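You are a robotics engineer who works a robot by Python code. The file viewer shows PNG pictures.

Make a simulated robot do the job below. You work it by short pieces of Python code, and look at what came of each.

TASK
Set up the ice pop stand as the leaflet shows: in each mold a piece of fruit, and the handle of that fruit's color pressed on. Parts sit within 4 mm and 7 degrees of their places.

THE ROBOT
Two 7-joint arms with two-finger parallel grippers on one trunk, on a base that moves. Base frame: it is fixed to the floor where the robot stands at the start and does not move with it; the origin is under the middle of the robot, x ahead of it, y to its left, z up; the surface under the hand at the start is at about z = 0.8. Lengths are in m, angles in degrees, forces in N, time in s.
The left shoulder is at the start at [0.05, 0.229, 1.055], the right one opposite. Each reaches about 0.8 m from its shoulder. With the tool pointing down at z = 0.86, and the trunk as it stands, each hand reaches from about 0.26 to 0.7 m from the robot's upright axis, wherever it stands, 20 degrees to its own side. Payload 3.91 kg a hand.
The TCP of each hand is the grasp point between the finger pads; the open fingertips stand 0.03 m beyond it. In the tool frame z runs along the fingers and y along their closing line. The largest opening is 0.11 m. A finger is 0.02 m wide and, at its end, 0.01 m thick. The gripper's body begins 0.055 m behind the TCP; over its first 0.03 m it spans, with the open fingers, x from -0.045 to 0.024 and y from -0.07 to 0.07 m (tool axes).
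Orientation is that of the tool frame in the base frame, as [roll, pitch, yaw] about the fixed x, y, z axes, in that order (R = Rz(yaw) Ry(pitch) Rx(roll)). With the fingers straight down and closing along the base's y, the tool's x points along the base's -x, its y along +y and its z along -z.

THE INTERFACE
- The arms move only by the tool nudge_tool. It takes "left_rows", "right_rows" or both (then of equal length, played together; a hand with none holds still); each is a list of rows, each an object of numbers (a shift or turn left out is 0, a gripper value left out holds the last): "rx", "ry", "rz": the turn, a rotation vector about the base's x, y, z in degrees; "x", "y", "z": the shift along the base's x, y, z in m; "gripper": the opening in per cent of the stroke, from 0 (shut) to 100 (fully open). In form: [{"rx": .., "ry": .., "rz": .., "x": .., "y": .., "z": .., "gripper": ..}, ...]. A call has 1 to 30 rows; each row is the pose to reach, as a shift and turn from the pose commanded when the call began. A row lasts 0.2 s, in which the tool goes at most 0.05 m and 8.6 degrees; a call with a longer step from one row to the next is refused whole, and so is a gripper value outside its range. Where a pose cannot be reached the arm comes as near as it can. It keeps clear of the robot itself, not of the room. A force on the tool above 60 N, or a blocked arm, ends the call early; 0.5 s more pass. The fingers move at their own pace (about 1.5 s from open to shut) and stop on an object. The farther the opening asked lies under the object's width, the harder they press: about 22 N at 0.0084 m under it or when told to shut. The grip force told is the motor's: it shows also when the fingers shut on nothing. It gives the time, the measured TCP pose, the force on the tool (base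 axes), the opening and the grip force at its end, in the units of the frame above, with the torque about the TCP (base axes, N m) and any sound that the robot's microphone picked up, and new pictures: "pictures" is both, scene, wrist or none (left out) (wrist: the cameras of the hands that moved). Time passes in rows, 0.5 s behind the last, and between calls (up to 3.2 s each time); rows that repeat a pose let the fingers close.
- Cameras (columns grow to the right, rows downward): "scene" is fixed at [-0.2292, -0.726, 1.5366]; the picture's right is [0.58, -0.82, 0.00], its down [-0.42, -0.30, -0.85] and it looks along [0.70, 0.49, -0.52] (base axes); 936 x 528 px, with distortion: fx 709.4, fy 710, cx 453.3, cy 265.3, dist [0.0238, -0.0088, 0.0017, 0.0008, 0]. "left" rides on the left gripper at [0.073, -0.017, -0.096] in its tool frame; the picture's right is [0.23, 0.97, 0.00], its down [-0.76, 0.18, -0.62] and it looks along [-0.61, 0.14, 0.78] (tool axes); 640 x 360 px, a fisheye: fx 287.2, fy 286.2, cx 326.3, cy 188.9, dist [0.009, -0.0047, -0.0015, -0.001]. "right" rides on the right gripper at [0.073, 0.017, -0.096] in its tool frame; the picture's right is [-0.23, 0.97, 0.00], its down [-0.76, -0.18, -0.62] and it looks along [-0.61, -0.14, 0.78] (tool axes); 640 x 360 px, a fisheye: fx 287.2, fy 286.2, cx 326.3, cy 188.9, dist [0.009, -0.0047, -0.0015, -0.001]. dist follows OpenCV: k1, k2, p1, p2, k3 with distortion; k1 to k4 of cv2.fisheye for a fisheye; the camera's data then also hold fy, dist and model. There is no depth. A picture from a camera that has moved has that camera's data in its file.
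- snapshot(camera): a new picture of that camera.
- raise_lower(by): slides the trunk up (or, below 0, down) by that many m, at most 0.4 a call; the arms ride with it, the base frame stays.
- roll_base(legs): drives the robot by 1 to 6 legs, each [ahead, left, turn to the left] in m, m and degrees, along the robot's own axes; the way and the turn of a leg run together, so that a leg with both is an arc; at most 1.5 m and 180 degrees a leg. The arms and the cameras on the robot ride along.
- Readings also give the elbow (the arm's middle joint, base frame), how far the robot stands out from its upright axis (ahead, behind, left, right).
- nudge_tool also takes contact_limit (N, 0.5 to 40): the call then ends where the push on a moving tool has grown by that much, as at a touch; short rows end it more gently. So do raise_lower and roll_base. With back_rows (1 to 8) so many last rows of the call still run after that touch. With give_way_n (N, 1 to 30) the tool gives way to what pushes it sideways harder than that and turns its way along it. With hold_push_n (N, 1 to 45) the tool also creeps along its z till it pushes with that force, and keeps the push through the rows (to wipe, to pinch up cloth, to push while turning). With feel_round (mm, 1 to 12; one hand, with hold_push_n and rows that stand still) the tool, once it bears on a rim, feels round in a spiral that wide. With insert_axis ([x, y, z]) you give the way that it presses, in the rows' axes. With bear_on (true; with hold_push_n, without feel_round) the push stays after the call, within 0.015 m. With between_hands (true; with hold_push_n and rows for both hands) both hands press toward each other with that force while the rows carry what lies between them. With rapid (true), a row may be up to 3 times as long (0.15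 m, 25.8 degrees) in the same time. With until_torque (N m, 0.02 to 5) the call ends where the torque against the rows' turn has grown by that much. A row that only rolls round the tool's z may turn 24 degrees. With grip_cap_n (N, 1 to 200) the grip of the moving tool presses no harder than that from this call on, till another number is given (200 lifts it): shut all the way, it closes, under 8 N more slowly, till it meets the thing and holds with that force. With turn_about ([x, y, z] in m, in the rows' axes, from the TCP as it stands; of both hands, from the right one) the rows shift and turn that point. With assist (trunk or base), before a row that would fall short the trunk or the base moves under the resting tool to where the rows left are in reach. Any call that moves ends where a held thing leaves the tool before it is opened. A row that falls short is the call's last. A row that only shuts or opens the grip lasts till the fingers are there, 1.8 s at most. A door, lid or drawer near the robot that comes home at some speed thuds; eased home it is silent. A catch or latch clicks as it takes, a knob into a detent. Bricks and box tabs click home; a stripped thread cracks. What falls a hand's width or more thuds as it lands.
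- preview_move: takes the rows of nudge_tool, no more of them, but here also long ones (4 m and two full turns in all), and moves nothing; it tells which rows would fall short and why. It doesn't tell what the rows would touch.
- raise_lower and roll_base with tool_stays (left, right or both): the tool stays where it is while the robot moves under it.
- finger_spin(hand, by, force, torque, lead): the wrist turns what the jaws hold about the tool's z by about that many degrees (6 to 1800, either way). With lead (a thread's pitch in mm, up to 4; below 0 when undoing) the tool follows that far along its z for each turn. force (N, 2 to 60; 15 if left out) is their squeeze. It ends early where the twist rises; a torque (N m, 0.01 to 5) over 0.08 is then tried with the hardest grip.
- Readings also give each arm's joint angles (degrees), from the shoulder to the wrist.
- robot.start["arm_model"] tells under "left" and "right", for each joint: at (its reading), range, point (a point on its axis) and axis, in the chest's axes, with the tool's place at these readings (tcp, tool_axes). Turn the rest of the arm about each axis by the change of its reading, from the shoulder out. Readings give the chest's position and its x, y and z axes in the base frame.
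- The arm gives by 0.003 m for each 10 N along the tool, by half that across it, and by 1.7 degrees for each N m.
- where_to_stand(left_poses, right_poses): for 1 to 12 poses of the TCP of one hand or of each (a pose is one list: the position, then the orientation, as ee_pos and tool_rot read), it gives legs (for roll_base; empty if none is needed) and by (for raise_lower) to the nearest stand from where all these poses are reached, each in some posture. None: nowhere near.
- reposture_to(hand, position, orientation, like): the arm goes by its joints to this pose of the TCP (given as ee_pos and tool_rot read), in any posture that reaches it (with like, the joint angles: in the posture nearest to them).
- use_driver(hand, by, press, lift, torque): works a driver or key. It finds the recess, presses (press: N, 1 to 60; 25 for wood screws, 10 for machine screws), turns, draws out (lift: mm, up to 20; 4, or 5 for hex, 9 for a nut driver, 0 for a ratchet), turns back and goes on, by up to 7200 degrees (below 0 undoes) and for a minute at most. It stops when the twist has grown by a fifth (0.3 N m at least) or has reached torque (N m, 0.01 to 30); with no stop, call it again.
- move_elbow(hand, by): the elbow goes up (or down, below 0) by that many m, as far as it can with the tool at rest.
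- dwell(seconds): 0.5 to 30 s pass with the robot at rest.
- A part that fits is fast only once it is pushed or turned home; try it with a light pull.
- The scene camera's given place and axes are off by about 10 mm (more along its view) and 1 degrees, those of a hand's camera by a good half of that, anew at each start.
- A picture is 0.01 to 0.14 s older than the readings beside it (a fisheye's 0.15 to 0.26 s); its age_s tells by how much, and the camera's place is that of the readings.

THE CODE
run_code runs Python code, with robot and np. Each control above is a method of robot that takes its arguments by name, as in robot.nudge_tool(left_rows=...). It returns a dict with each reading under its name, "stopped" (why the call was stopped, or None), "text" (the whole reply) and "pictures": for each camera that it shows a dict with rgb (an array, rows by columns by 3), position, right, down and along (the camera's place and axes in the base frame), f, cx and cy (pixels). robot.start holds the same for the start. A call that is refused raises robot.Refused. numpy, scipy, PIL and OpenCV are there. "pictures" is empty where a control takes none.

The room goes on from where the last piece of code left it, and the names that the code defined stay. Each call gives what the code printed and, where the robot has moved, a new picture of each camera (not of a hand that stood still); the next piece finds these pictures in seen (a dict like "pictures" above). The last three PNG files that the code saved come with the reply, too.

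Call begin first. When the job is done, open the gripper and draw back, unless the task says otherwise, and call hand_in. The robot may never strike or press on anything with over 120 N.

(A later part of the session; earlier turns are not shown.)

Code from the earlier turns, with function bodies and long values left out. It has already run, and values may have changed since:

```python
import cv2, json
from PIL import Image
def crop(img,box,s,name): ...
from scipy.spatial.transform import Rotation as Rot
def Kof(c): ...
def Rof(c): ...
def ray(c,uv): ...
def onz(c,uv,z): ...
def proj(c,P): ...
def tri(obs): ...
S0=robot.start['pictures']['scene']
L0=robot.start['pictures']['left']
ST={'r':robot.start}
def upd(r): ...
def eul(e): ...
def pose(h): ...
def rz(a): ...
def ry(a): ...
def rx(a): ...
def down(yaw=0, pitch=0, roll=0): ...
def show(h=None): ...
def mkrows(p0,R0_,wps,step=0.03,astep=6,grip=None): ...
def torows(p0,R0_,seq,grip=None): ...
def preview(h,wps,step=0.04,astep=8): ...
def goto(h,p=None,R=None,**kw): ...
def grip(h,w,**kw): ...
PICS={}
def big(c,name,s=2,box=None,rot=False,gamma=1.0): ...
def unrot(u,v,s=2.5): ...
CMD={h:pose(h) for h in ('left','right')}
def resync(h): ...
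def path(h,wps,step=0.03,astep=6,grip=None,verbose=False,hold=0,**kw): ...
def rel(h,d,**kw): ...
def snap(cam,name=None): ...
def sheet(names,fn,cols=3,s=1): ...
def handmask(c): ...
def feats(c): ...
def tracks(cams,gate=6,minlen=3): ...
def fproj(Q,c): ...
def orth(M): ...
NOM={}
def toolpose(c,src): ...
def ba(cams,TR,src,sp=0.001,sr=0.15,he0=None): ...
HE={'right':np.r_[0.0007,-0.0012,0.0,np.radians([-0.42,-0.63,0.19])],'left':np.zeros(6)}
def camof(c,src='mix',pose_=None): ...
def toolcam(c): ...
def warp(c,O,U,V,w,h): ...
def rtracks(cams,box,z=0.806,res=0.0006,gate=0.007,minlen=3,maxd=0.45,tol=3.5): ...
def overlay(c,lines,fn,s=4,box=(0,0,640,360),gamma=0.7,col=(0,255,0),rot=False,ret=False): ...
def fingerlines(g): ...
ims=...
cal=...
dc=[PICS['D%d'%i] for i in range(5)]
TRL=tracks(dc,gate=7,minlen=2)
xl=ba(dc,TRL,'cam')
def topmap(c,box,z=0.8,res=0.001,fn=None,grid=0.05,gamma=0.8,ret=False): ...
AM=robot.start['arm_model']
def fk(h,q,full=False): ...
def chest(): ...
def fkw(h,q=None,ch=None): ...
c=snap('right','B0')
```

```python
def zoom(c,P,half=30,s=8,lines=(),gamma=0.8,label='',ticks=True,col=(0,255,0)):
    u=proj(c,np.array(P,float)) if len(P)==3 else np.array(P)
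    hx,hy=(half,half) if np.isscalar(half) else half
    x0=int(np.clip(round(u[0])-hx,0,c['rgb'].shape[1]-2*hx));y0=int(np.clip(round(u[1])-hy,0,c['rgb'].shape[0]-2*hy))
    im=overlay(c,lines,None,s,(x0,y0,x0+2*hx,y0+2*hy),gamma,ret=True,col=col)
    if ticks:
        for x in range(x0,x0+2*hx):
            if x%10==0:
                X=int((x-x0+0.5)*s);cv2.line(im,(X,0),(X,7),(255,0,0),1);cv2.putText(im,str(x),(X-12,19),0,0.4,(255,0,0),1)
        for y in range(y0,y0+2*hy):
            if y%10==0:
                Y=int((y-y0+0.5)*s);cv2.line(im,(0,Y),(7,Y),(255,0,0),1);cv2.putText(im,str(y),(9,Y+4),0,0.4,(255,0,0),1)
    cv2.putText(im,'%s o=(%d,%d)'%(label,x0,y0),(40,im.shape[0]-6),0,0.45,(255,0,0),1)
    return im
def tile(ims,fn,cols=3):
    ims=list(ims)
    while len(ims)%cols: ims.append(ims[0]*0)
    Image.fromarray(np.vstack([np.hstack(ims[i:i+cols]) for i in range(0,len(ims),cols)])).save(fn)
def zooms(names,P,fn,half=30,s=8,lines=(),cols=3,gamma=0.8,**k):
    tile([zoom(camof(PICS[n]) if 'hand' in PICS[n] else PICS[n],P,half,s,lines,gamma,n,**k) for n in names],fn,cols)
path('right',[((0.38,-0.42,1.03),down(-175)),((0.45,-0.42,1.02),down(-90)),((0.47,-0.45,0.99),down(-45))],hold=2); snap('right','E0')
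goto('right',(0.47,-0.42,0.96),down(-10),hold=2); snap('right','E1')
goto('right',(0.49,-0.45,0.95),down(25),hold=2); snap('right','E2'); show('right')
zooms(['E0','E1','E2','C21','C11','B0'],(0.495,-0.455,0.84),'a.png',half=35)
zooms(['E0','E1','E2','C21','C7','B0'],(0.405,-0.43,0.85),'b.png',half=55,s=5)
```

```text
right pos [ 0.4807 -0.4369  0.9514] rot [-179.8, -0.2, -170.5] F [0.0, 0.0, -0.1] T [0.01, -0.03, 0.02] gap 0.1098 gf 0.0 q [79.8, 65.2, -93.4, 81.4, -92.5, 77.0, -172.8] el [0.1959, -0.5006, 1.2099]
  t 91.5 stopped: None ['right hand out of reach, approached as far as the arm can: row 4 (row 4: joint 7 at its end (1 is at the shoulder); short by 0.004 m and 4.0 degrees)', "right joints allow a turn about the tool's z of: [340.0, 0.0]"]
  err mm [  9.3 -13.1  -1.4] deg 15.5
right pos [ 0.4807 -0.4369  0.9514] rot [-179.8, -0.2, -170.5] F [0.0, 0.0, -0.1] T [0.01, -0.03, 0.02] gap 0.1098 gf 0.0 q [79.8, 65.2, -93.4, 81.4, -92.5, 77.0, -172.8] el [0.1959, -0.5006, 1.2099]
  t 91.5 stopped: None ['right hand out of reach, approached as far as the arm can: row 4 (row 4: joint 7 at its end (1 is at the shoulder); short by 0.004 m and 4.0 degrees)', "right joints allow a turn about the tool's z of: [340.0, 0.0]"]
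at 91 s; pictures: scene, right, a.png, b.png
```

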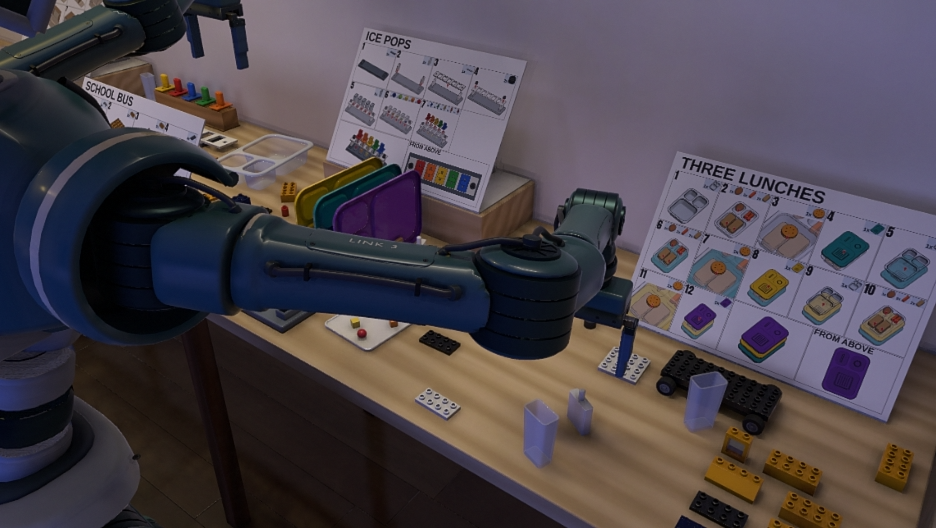

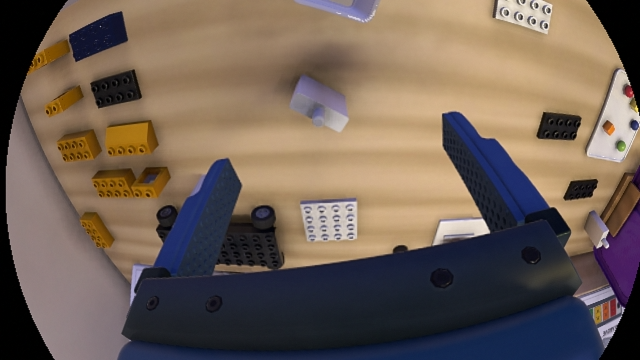

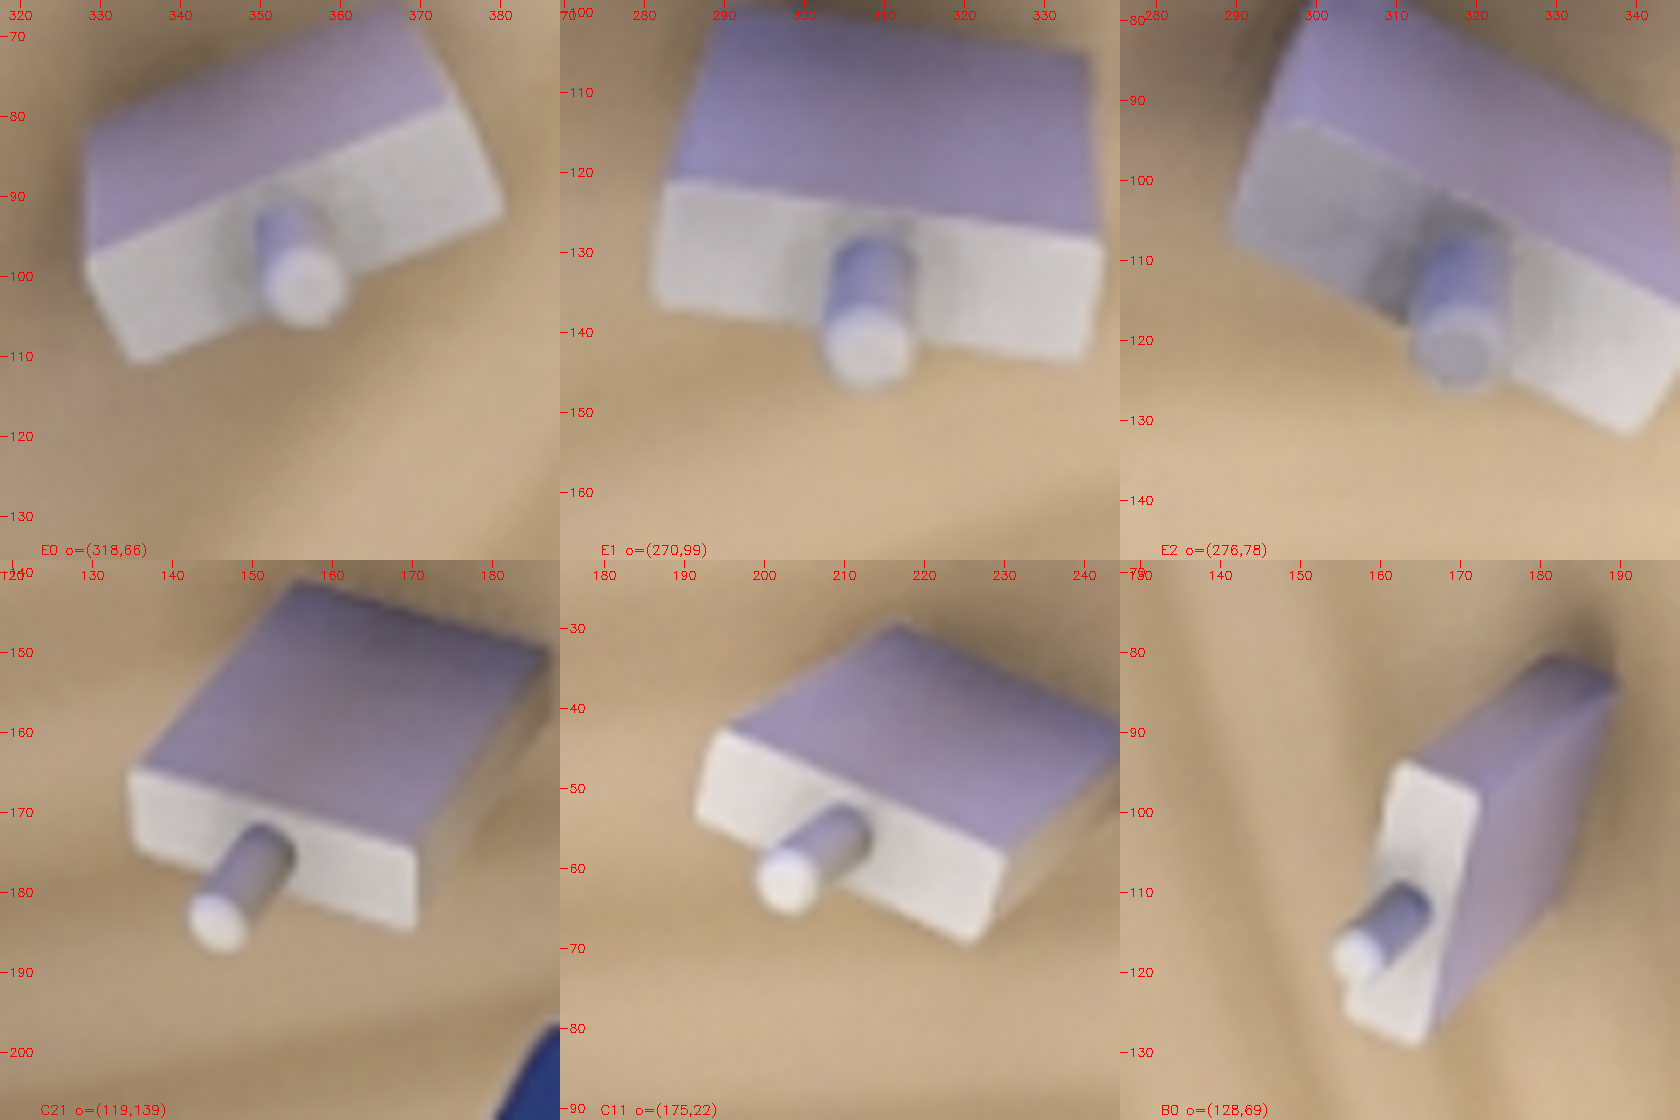

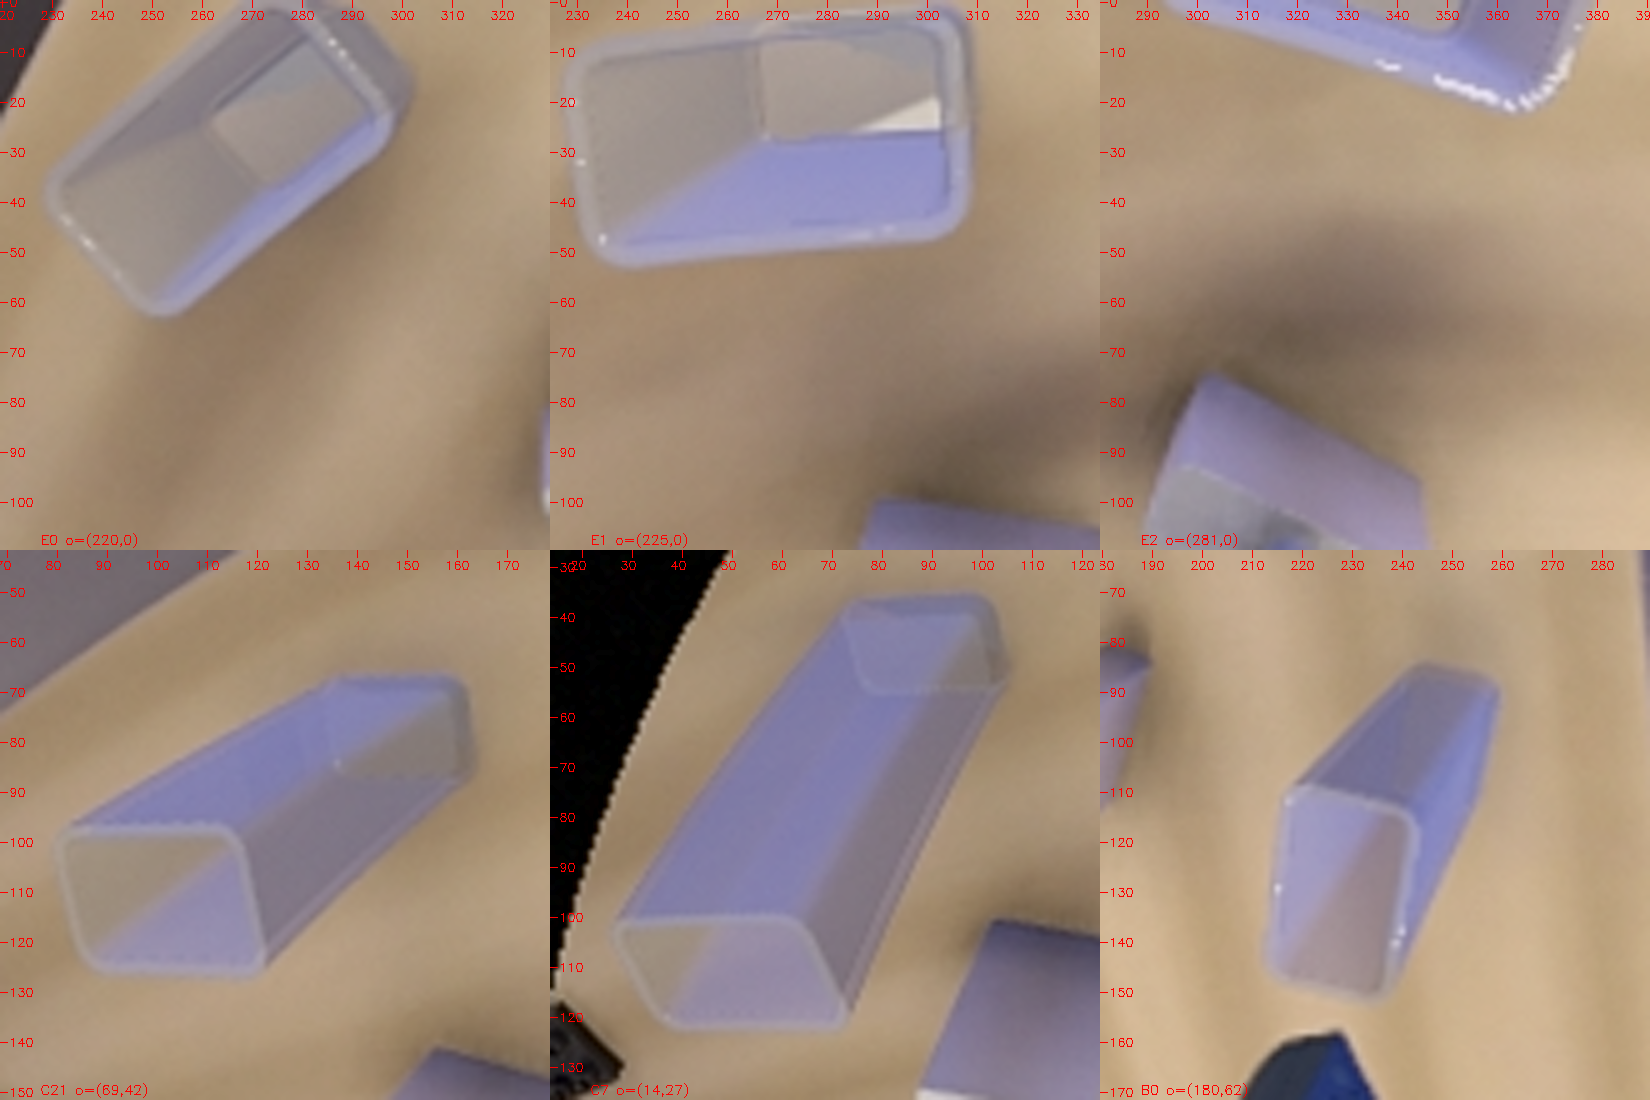

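```python
TILES={}
def zooms(names,P,fn,half=30,s=8,lines=(),cols=3,gamma=0.8,**k):
    ims=[];rec=[];hx,hy=(half,half) if np.isscalar(half) else half
    for i,n in enumerate(names):
        c=n if isinstance(n,dict) else (camof(PICS[n]) if 'hand' in PICS[n] else PICS[n])
        u=proj(c,np.array(P,float)) if len(P)==3 else np.array(P)
        x0=int(np.clip(round(u[0])-hx,0,c['rgb'].shape[1]-2*hx));y0=int(np.clip(round(u[1])-hy,0,c['rgb'].shape[0]-2*hy))
        ims.append(zoom(c,P,half,s,lines,gamma,n if isinstance(n,str) else '',**k));rec.append((c,x0,y0))
    TILES[fn[0]]=(rec,2*hx*s,2*hy*s,s,cols);tile(ims,fn,cols)
def T(f,X,Y):
    rec,w,h,s,cols=TILES[f];i=int(Y//h)*cols+int(X//w);c,x0,y0=rec[i]
    return c,np.array([(X%w+0.5)/s-0.5+x0,(Y%h+0.5)/s-0.5+y0])
def TT(f,*pts,name=''):
    P,e=tri([T(f,*p) for p in pts]);print(name,P,'maxerr px',np.abs(e).max());return P
def TZ(f,X,Y,z):
    c,uv=T(f,X,Y);return onz(c,uv,z)
resync('right')
import os
zooms(['E0','E1','E2','C21','C11','B0'],(0.495,-0.455,0.84),'a.png',half=35)
zooms(['E0','E1','E2','C21','C7','B0'],(0.405,-0.43,0.85),'b.png',half=55,s=5)
os.remove('a.png');os.remove('b.png')
pin=TT('a',(306,287),(869,350),(1459,351),(219,922),(787,884),(1356,958),name='pin')
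a=TT('a',(85,259),(665,181),(1262,118+0),(130,770),(717,727),(1400,759),name='c1') if 0 else TT('a',(85,259),(665,181),(130,770),(717,727),(1482,797),name='c1')
b=TT('a',(449,100),(1103,240),(415,849),(1007,852),(1424,1048),name='c2')
c_=TT('a',(506,216),(1087,363),(1633,438),(418,931),(973,946),(1343,1019),name='c3')
d=TT('a',(135,368),(650,305),(1226,238),(134,850),(694,817),(1400,759),name='c4')
e=TT('a',(85,126),(297,577),(893,622),(1619,686),name='b1')
print(np.linalg.norm(a-b),np.linalg.norm(b-c_),np.linalg.norm(c_-d),np.degrees(np.arctan2(*(b-a+c_-d)[[1,0]])),(a+b+c_+d)/4)
m1=TT('b',(38,188),(562,48),(52,822),(609,916),(1424,806),name='m1')
m2=TT('b',(160,326),(588,272),(83,974),(659,1032),(1280,778),name='m2')
m3=TT('b',(402,135),(973,236),(269,980),(856,1034),(1261,978),name='m3')
m4=TT('b',(965,-0+2),(240,822),(806,913),(1398,1006),name='m4')
print(np.linalg.norm(m1-m2),np.linalg.norm(m2-m3),np.linalg.norm(m3-m4),np.linalg.norm(m4-m1))
```

```text
pin [ 0.4907 -0.4482  0.8654] maxerr px 1.0
c1 [ 0.4728 -0.4626  0.8499] maxerr px 1.1
c2 [ 0.4961 -0.4264  0.8496] maxerr px 0.8
c3 [ 0.5081 -0.4335  0.8504] maxerr px 0.5
c4 [ 0.4843 -0.4703  0.8501] maxerr px 1.1
b1 [ 0.473  -0.4621  0.8016] maxerr px 0.8
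0.04308515510812447 0.013924098548901349 0.04386137997240986 57.21840268406585 [ 0.4903 -0.4482  0.85  ]
m1 [ 0.3811 -0.4464  0.8838] maxerr px 1.6
m2 [ 0.4065 -0.4565  0.886 ] maxerr px 2.1
m3 [ 0.4233 -0.4149  0.8858] maxerr px 0.9
m4 [ 0.3977 -0.4044  0.8845] maxerr px 1.5
0.027474091586044226 0.04488632518035119 0.027755145730576414 0.04512684631439264
at 91 s; pictures: none, as the robot has not moved
```

```python
_path=path
def path(h,wps,step=0.03,astep=6,check=True,**kw):
    p0,R0_=CMD[h];w2=[];pa,Ra=p0,R0_
    for p,R in wps:
        pa=pa if p is None else np.array(p,float); Ra=Ra if R is None else R; w2.append((pa,Ra))
    if check:
        seq=mkrows(p0,R0_,w2,0.04,8)
        if len(seq)>30: seq=[seq[i] for i in np.linspace(0,len(seq)-1,30).astype(int)]
        t=robot.preview_move(**{h+'_rows':torows(p0,R0_,seq)})['text']
        if 'every row' not in t: raise RuntimeError('preview: '+t)
    return _path(h,w2,step=step,astep=astep,**kw)
D=[camof(PICS['D%d'%i]) for i in range(5)]
def sh(i,X,Y): return D[i],np.array([((X%960)+.5)/1.5-.5,((Y%540)+.5)/1.5-.5])
print('bus TL',tri([sh(0,527,358),sh(1,1507,240),sh(2,385,705),sh(3,1729,830)]))
print('bus TR',tri([sh(0,132,178),sh(4,566,1163)]))
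print('bus BL',tri([sh(0,592,130),(camof(dict(L0,hand='left'),'cam'),np.array([430.,183]))]))
print('bus BR',tri([(camof(dict(PICS['L1'],hand='left'),'cam'),np.array([184.,83])),(camof(dict(L0,hand='left'),'cam'),np.array([135.,124]))]))
goto('right',(0.46,-0.3,1.05),down(0))
path('left',[((0.45,0.55,1.22),down(0)),((0.22,0.62,1.22),down(20))],verbose=True)
```

```text
bus TL (array([0.5598, 0.7979, 1.0706]), [array([-0.1,  0.2]), array([-0.1, -0.9]), array([0.2, 0.8]), array([-0.,  0.])])
bus TR (array([0.5483, 0.3818, 1.0651]), [array([-0.1, -0.2]), array([0.1, 0.2])])
bus BL (array([0.4155, 0.8094, 0.8002]), [array([0.9, 0.3]), array([-1.3,  0. ])])
bus BR (array([0.3953, 0.3901, 0.8158]), [array([0.5, 0.6]), array([-0.6, -0.8])])
left pos [0.2202 0.6215 1.2201] rot [-179.8, 0.2, -160.2] F [-0.2, -0.9, 0.1] T [0.0, -0.04, 0.02] gap 0.11 gf 0.0 q [114.3, 17.1, 74.5, 89.9, 66.8, 97.4, 88.1] el [0.3093, 0.34, 1.3662]
  t 96.9 stopped: None ["left joints allow a turn about the tool's z of: [300.0, -80.0]"]
  err mm [-0.2 -1.5 -0.1] deg 0.35
at 97 s; pictures: scene, right, left
```

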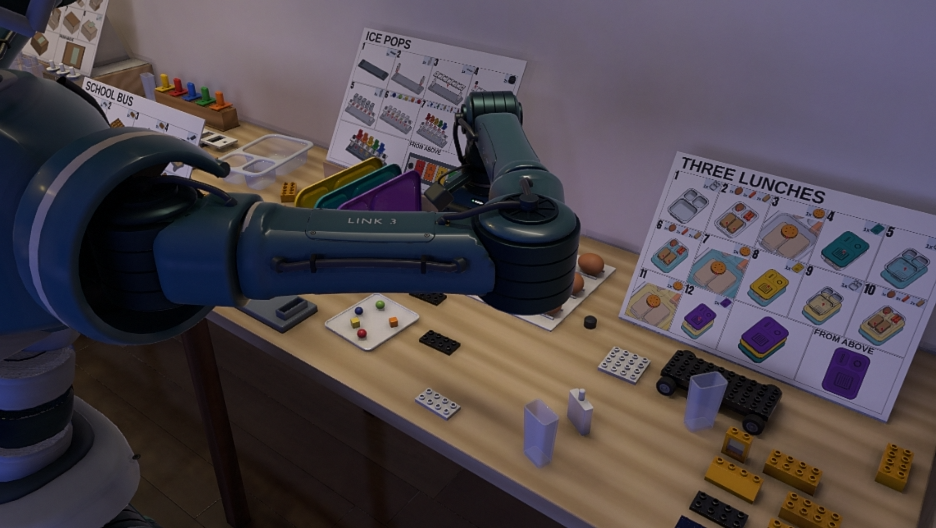

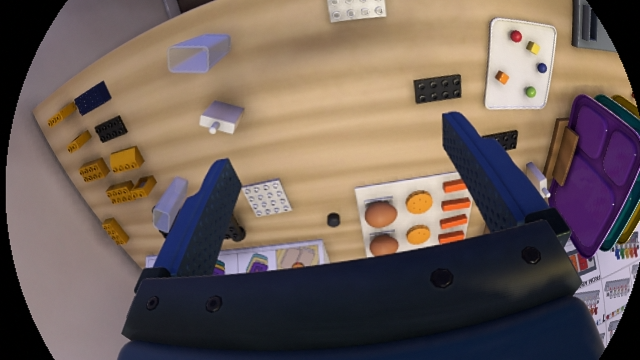

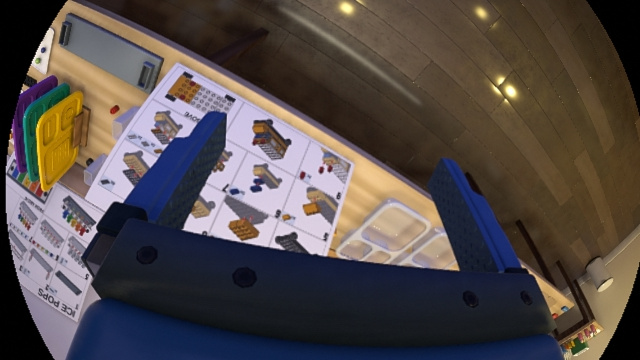

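```python
def basepose():
    return np.array(ST['r']['robot x, y, heading'],float)
def drive(legs,**kw):
    b0=basepose();rel0={h:(rz(-b0[2]).apply(CMD[h][0]-[b0[0],b0[1],0]),rz(-b0[2])*CMD[h][1]) for h in CMD}
    r=upd(robot.roll_base(legs=legs,**kw))
    for h in CMD: resync(h)
    print('base',basepose(),'out',r['stands out'],'chest',r['chest position'],'stopped',r['stopped'],[l for l in r['text'].split('\n') if not l.startswith(('left_','right_','clock','trunk travel','robot x','stands out','chest'))])
    return r
def driveto(x,y,hd=0,**kw):
    b=basepose();d=rz(-b[2]).apply([x-b[0],y-b[1],0])
    legs=[]
    if np.hypot(d[0],d[1])>0.004: legs.append([float(d[0]),float(d[1]),0])
    if abs(hd-b[2])>0.7: legs.append([0,0,float(hd-b[2])])
    return drive(legs,**kw)
goto('right',(0.42,-0.25,1.06),down(0))
driveto(0,0.28,0);show()
snap('right','F0')
```

```text
base [-0.0037  0.2806  0.2   ] out [0.467, 0.295, 0.69, 0.546] chest [-0.0023, 0.281, 1.2455] stopped None []
left pos [0.2169 0.9017 1.2203] rot [-179.9, 0.1, -160.3] F [0.2, 0.2, 0.1] T [-0.01, -0.01, -0.01] gap 0.11 gf 0.1 q [113.7, 17.0, 75.2, 90.5, 67.3, 96.8, 87.9] el [0.31, 0.6184, 1.3663]
right pos [0.4172 0.0318 1.0618] rot [179.9, -0.1, -180.0] F [-1.3, 0.6, -0.3] T [0.01, 0.0, -0.03] gap 0.1098 gf 0.0 q [88.3, 58.5, -86.8, 113.0, -90.0, 92.0, -125.4] el [0.2247, -0.201, 1.2409]
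  t 101.0 stopped: None []
at 101 s; pictures: scene, right, left
```

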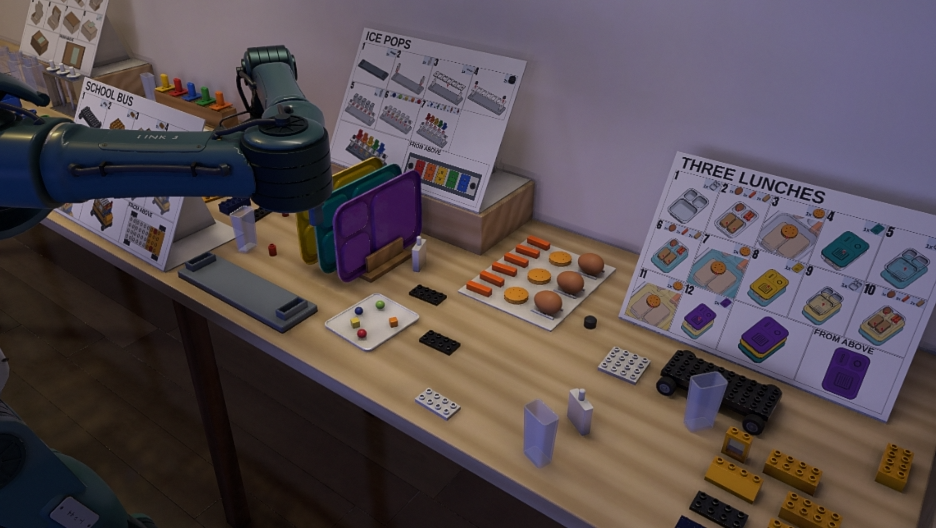

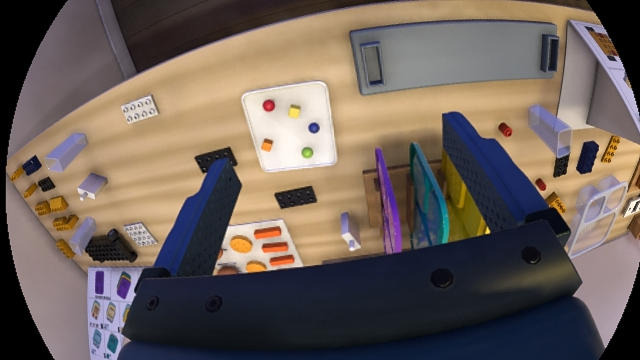

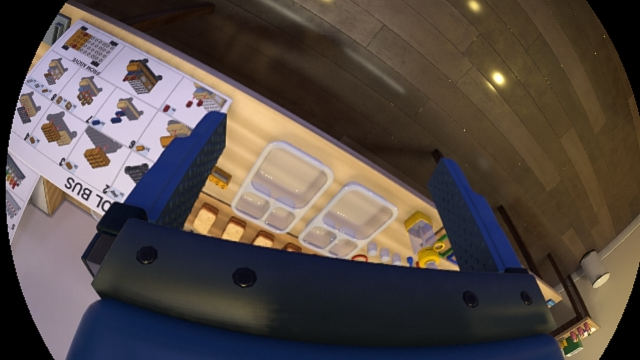

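```python
views=[((0.42,0.09,0.92),down(0)),((0.43,0.08,0.90),down(-60)),((0.43,0.12,0.92),down(30)),((0.42,0.20,0.93),down(0)),((0.42,0.27,0.92),down(0)),((0.42,0.27,0.92),down(40))]
for i,(p,R) in enumerate(views):
    goto('right',p,R,hold=2);snap('right','F%d'%(i+1))
show('right')
goto('right',(0.42,0.2,0.98),down(0))
zooms(['F1','F2','F3','F4'],(0.44,0.087,0.815),'a.png',half=55,s=7,cols=2)
zooms(['F3','F4','F5','F6'],(0.445,0.33,0.815),'b.png',half=55,s=7,cols=2)
topmap(camof(PICS['F4']),(0.36,0.52,0.03,0.40),z=0.809,res=0.00025,fn='c.png',grid=0.02)
```

```text
right pos [0.4191 0.2695 0.9191] rot [-179.9, 0.1, -139.7] F [-0.8, 0.1, 0.3] T [-0.02, 0.01, 0.0] gap 0.1098 gf 0.1 q [75.7, 16.0, -97.3, 92.2, -104.4, 79.5, -141.9] el [0.3401, -0.0124, 1.1666]
  t 113.3 stopped: None ["right joints allow a turn about the tool's z of: [340.0, -30.0]"]
at 115 s; pictures: scene, right, a.png, b.png, c.png
```

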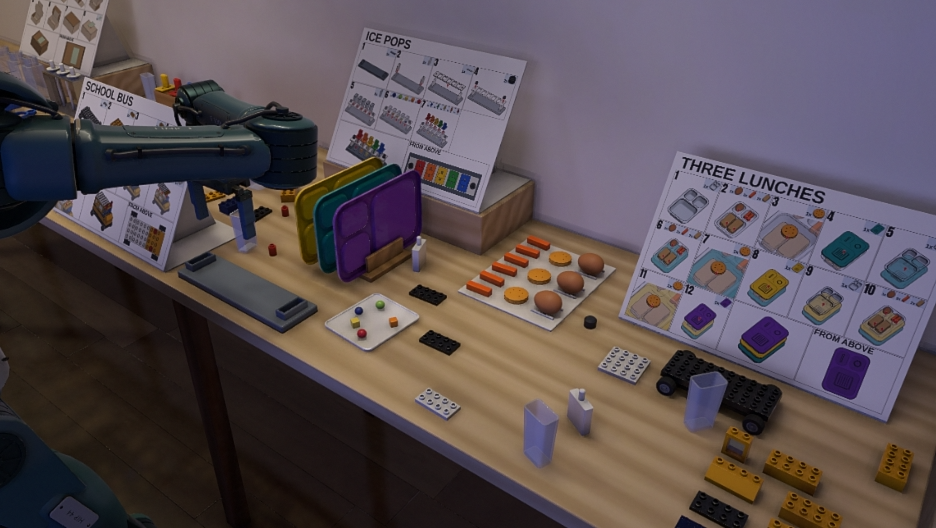

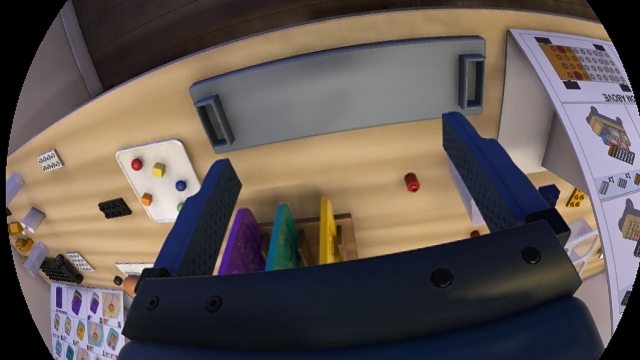

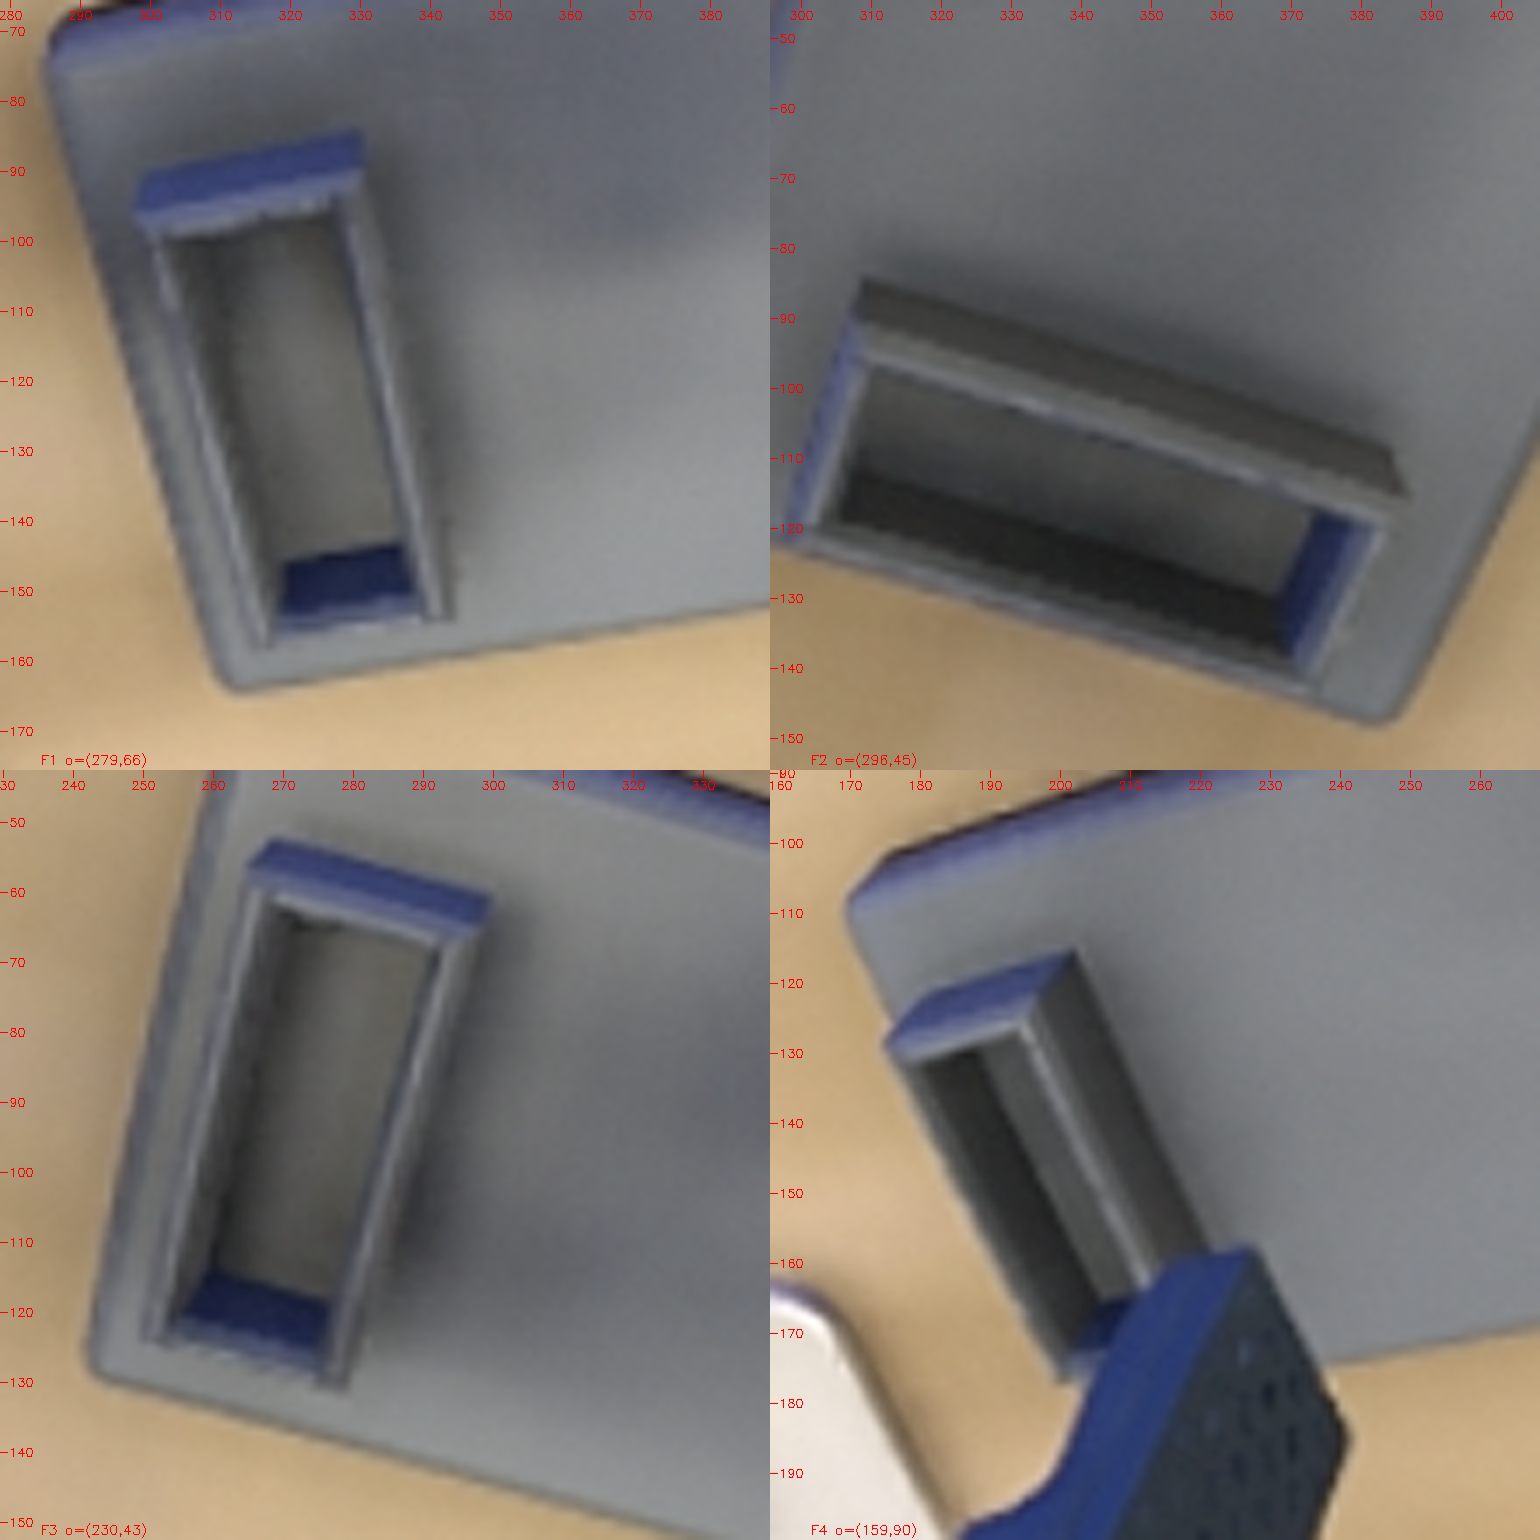

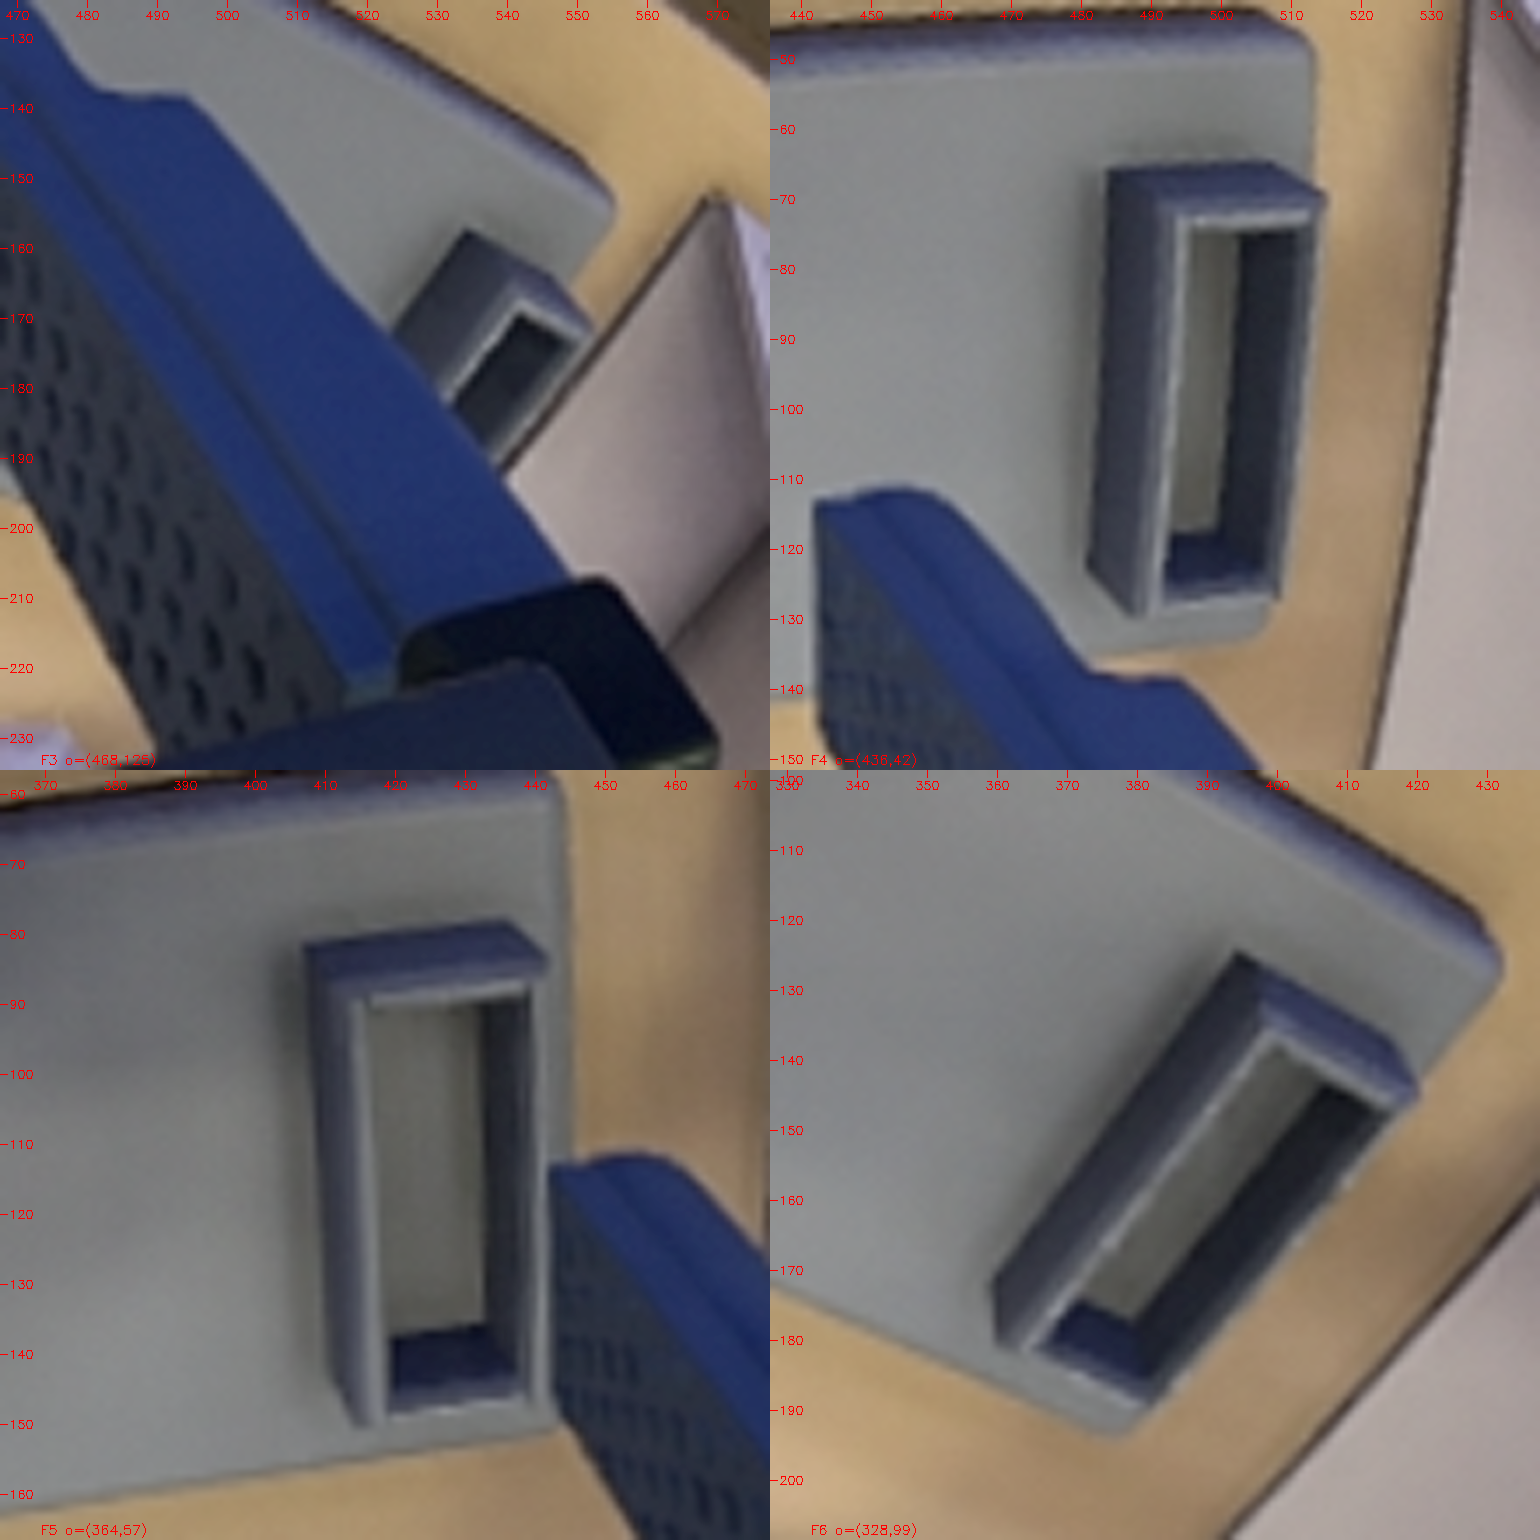

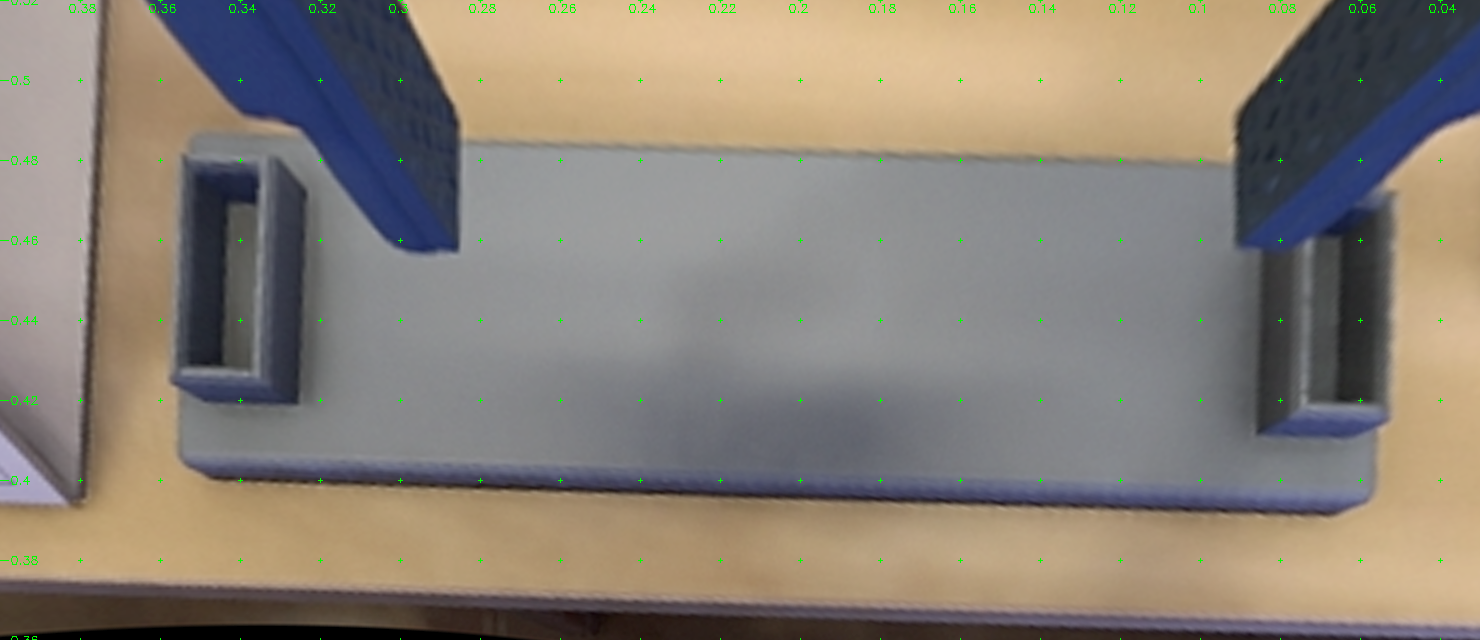

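```python
print('right socket')
r1=TT('a',(361,127),(863,276),(494,897),(1076,948),name='outer bottom near-left(+y)')
r2=TT('a',(142,174),(271,837),(927,992),name='outer bottom near-right')
r3=TT('a',(363,181),(847,322),(484,934),(1030,1014),name='outer top near-left')
r4=TT('a',(133,220),(778,543),(247,877),(883,1047),name='outer top near-right')
r5=TT('a',(453,619),(1409,495),(349,1389),name='outer top far-left')
r6=TT('a',(259,647),(1325,695),(143,1338),(1058,1381),name='outer top far-right')
r7=TT('a',(284,566),(1281,596),(208,1271),(1104,1306),name='inner bottom far-right')
r8=TT('a',(401,542),(1318,510),(326,1300),name='inner bottom far-left')
print('left socket')
l1=TT('b',(466,230),(1106,169),(303,943),(1239,952),name='outer bottom near-right')
l2=TT('b',(1273,160),(509,917),(1398,1043),name='outer bottom near-left')
l3=TT('b',(1087,568),(327,1385),(993,1282),name='outer bottom far-right')
l4=TT('b',(594,328),(1327,203),(549,967),(1420,1092),name='outer top near-left')
l5=TT('b',(1133,616),(355,1429),(995,1343),name='outer top far-right')
l6=TT('b',(1218,531),(485,1325),(1131,1321),name='inner bottom far-left')
```

```text
right socket
outer bottom near-left(+y) [0.4096 0.091  0.8164] maxerr px 1.2
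outer bottom near-right [0.4085 0.0684 0.8167] maxerr px 0.5
outer top near-left [0.4096 0.0915 0.8329] maxerr px 1.2
outer top near-right [0.4091 0.0688 0.8305] maxerr px 0.4
outer top far-left [0.4624 0.0892 0.8278] maxerr px 1.0
outer top far-right [0.4612 0.0671 0.8286] maxerr px 2.3
inner bottom far-right [0.4577 0.0709 0.8172] maxerr px 0.9
inner bottom far-left [0.4552 0.0845 0.8232] maxerr px 2.3
left socket
outer bottom near-right [0.4173 0.3226 0.8163] maxerr px 1.0
outer bottom near-left [0.4181 0.3459 0.8153] maxerr px 1.0
outer bottom far-right [0.4685 0.3199 0.8182] maxerr px 2.4
outer top near-left [0.4183 0.3448 0.8291] maxerr px 1.8
outer top far-right [0.4698 0.321  0.8279] maxerr px 1.3
inner bottom far-left [0.4673 0.3404 0.8147] maxerr px 1.3
at 115 s; pictures: none, as the robot has not moved
```

```python
tc=toolcam(PICS['C21'])
for uv in [(140,279),(547,222),(122,333),(582,285),(134,290),(570,228)]:
    print(uv,onz(tc,uv,-0.055), tc['position']+ray(tc,uv)*(0.024-tc['position'][0])/ray(tc,uv)[0])
goto('right',(0.42,0.15,1.07),down(0))
views=[((0.55,-0.04,1.07),down(0,0)),((0.63,-0.05,1.07),down(0,5)),((0.63,0.02,1.07),down(20,10)),((0.60,0.22,1.07),down(10,10)),((0.62,0.25,1.07),down(-30,10))]
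for i,(p,R) in enumerate(views):
    goto('right',p,R,hold=2);snap('right','G%d'%i)
show('right')
sheet(['G%d'%i for i in range(4)],'a.png',2,1.5)
```

```text
(140, 279) [ 0.0199 -0.0588 -0.055 ] [ 0.024  -0.0531 -0.0581]
(547, 222) [ 0.0185  0.0585 -0.055 ] [ 0.024   0.0541 -0.059 ]
(122, 333) [-0.0309 -0.1256 -0.055 ] [ 0.024  -0.0514 -0.0761]
(582, 285) [-0.0346  0.1004 -0.055 ] [ 0.024   0.0537 -0.0767]
(134, 290) [ 0.0135 -0.0684 -0.055 ] [ 0.024  -0.0537 -0.0621]
(570, 228) [ 0.0126  0.0695 -0.055 ] [ 0.024   0.0591 -0.0625]
Traceback (most recent call last):
  File "code24", line 7, in <module>
    goto('right',p,R,hold=2);snap('right','G%d'%i)
    ~~~~^^^^^^^^^^^^^^^^^^^^
  File "code3", line 61, in goto
    def goto(h,p=None,R=None,**kw): return path(h,[(p,R)],**kw)
                                           ~~~~^^^^^^^^^^^^^^^^
  File "code20", line 10, in path
    if 'every row' not in t: raise RuntimeError('preview: '+t)
                             ^^^^^^^^^^^^^^^^^^^^^^^^^^^^^^^^^
RuntimeError: preview: right hand would fall short: row 3 (row 3: joint 7 at its end (1 is at the shoulder); short by 0.015 m and 4.0 degrees; another posture of the arm reaches the last pose; with assist the robot looks for a place from which the rows are in reach)
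at 120 s; pictures: scene, right
```

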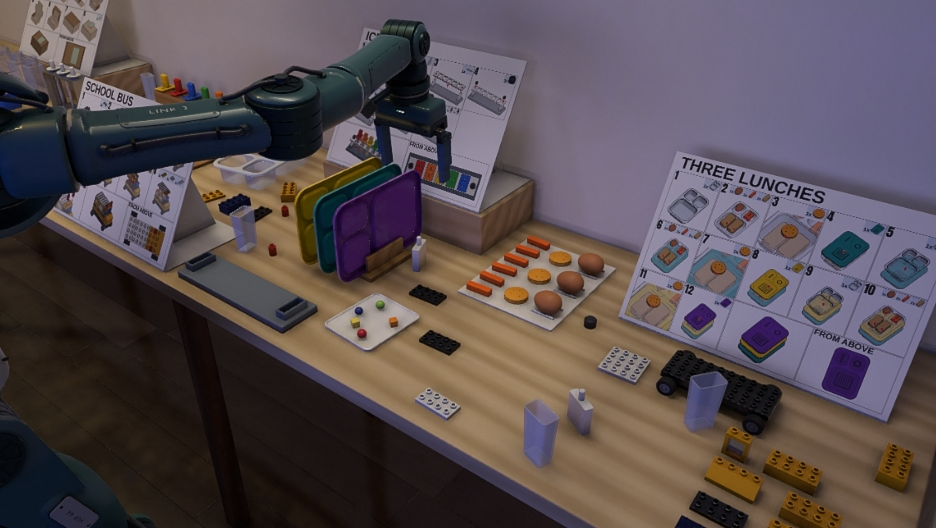

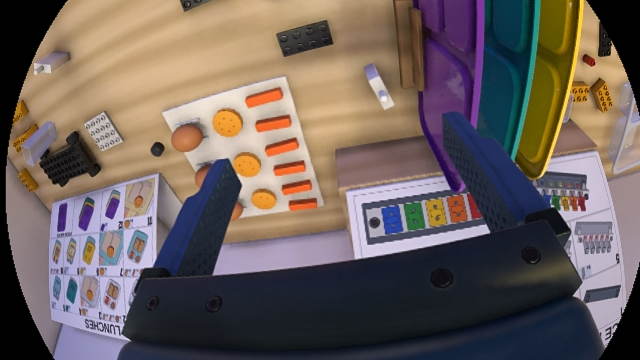

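```python
views=[((0.63,0.05,1.07),down(0,10)),((0.60,0.22,1.07),down(0,10)),((0.62,0.25,1.07),down(-30,10))]
for i,(p,R) in enumerate(views):
    goto('right',p,R,hold=2);snap('right','G%d'%(i+2))
show('right')
sheet(['G0','G2','G3','G4'],'a.png',2,1.5)
zooms(['G0','G1','G2','C13','C9','C19'],(0.695,-0.005,0.84),'b.png',half=30,s=9)
```

```text
right pos [0.6206 0.2489 1.0705] rot [179.9, 10.1, 150.1] F [0.0, -0.3, -0.5] T [0.01, -0.03, -0.04] gap 0.1098 gf 0.1 q [89.6, -0.9, -86.0, 41.7, -102.8, 89.3, -107.6] el [0.3581, 0.0787, 1.2472]
  t 125.2 stopped: None ["right joints allow a turn about the tool's z of: [280.0, -60.0]"]
at 125 s; pictures: scene, right, a.png, b.png
```

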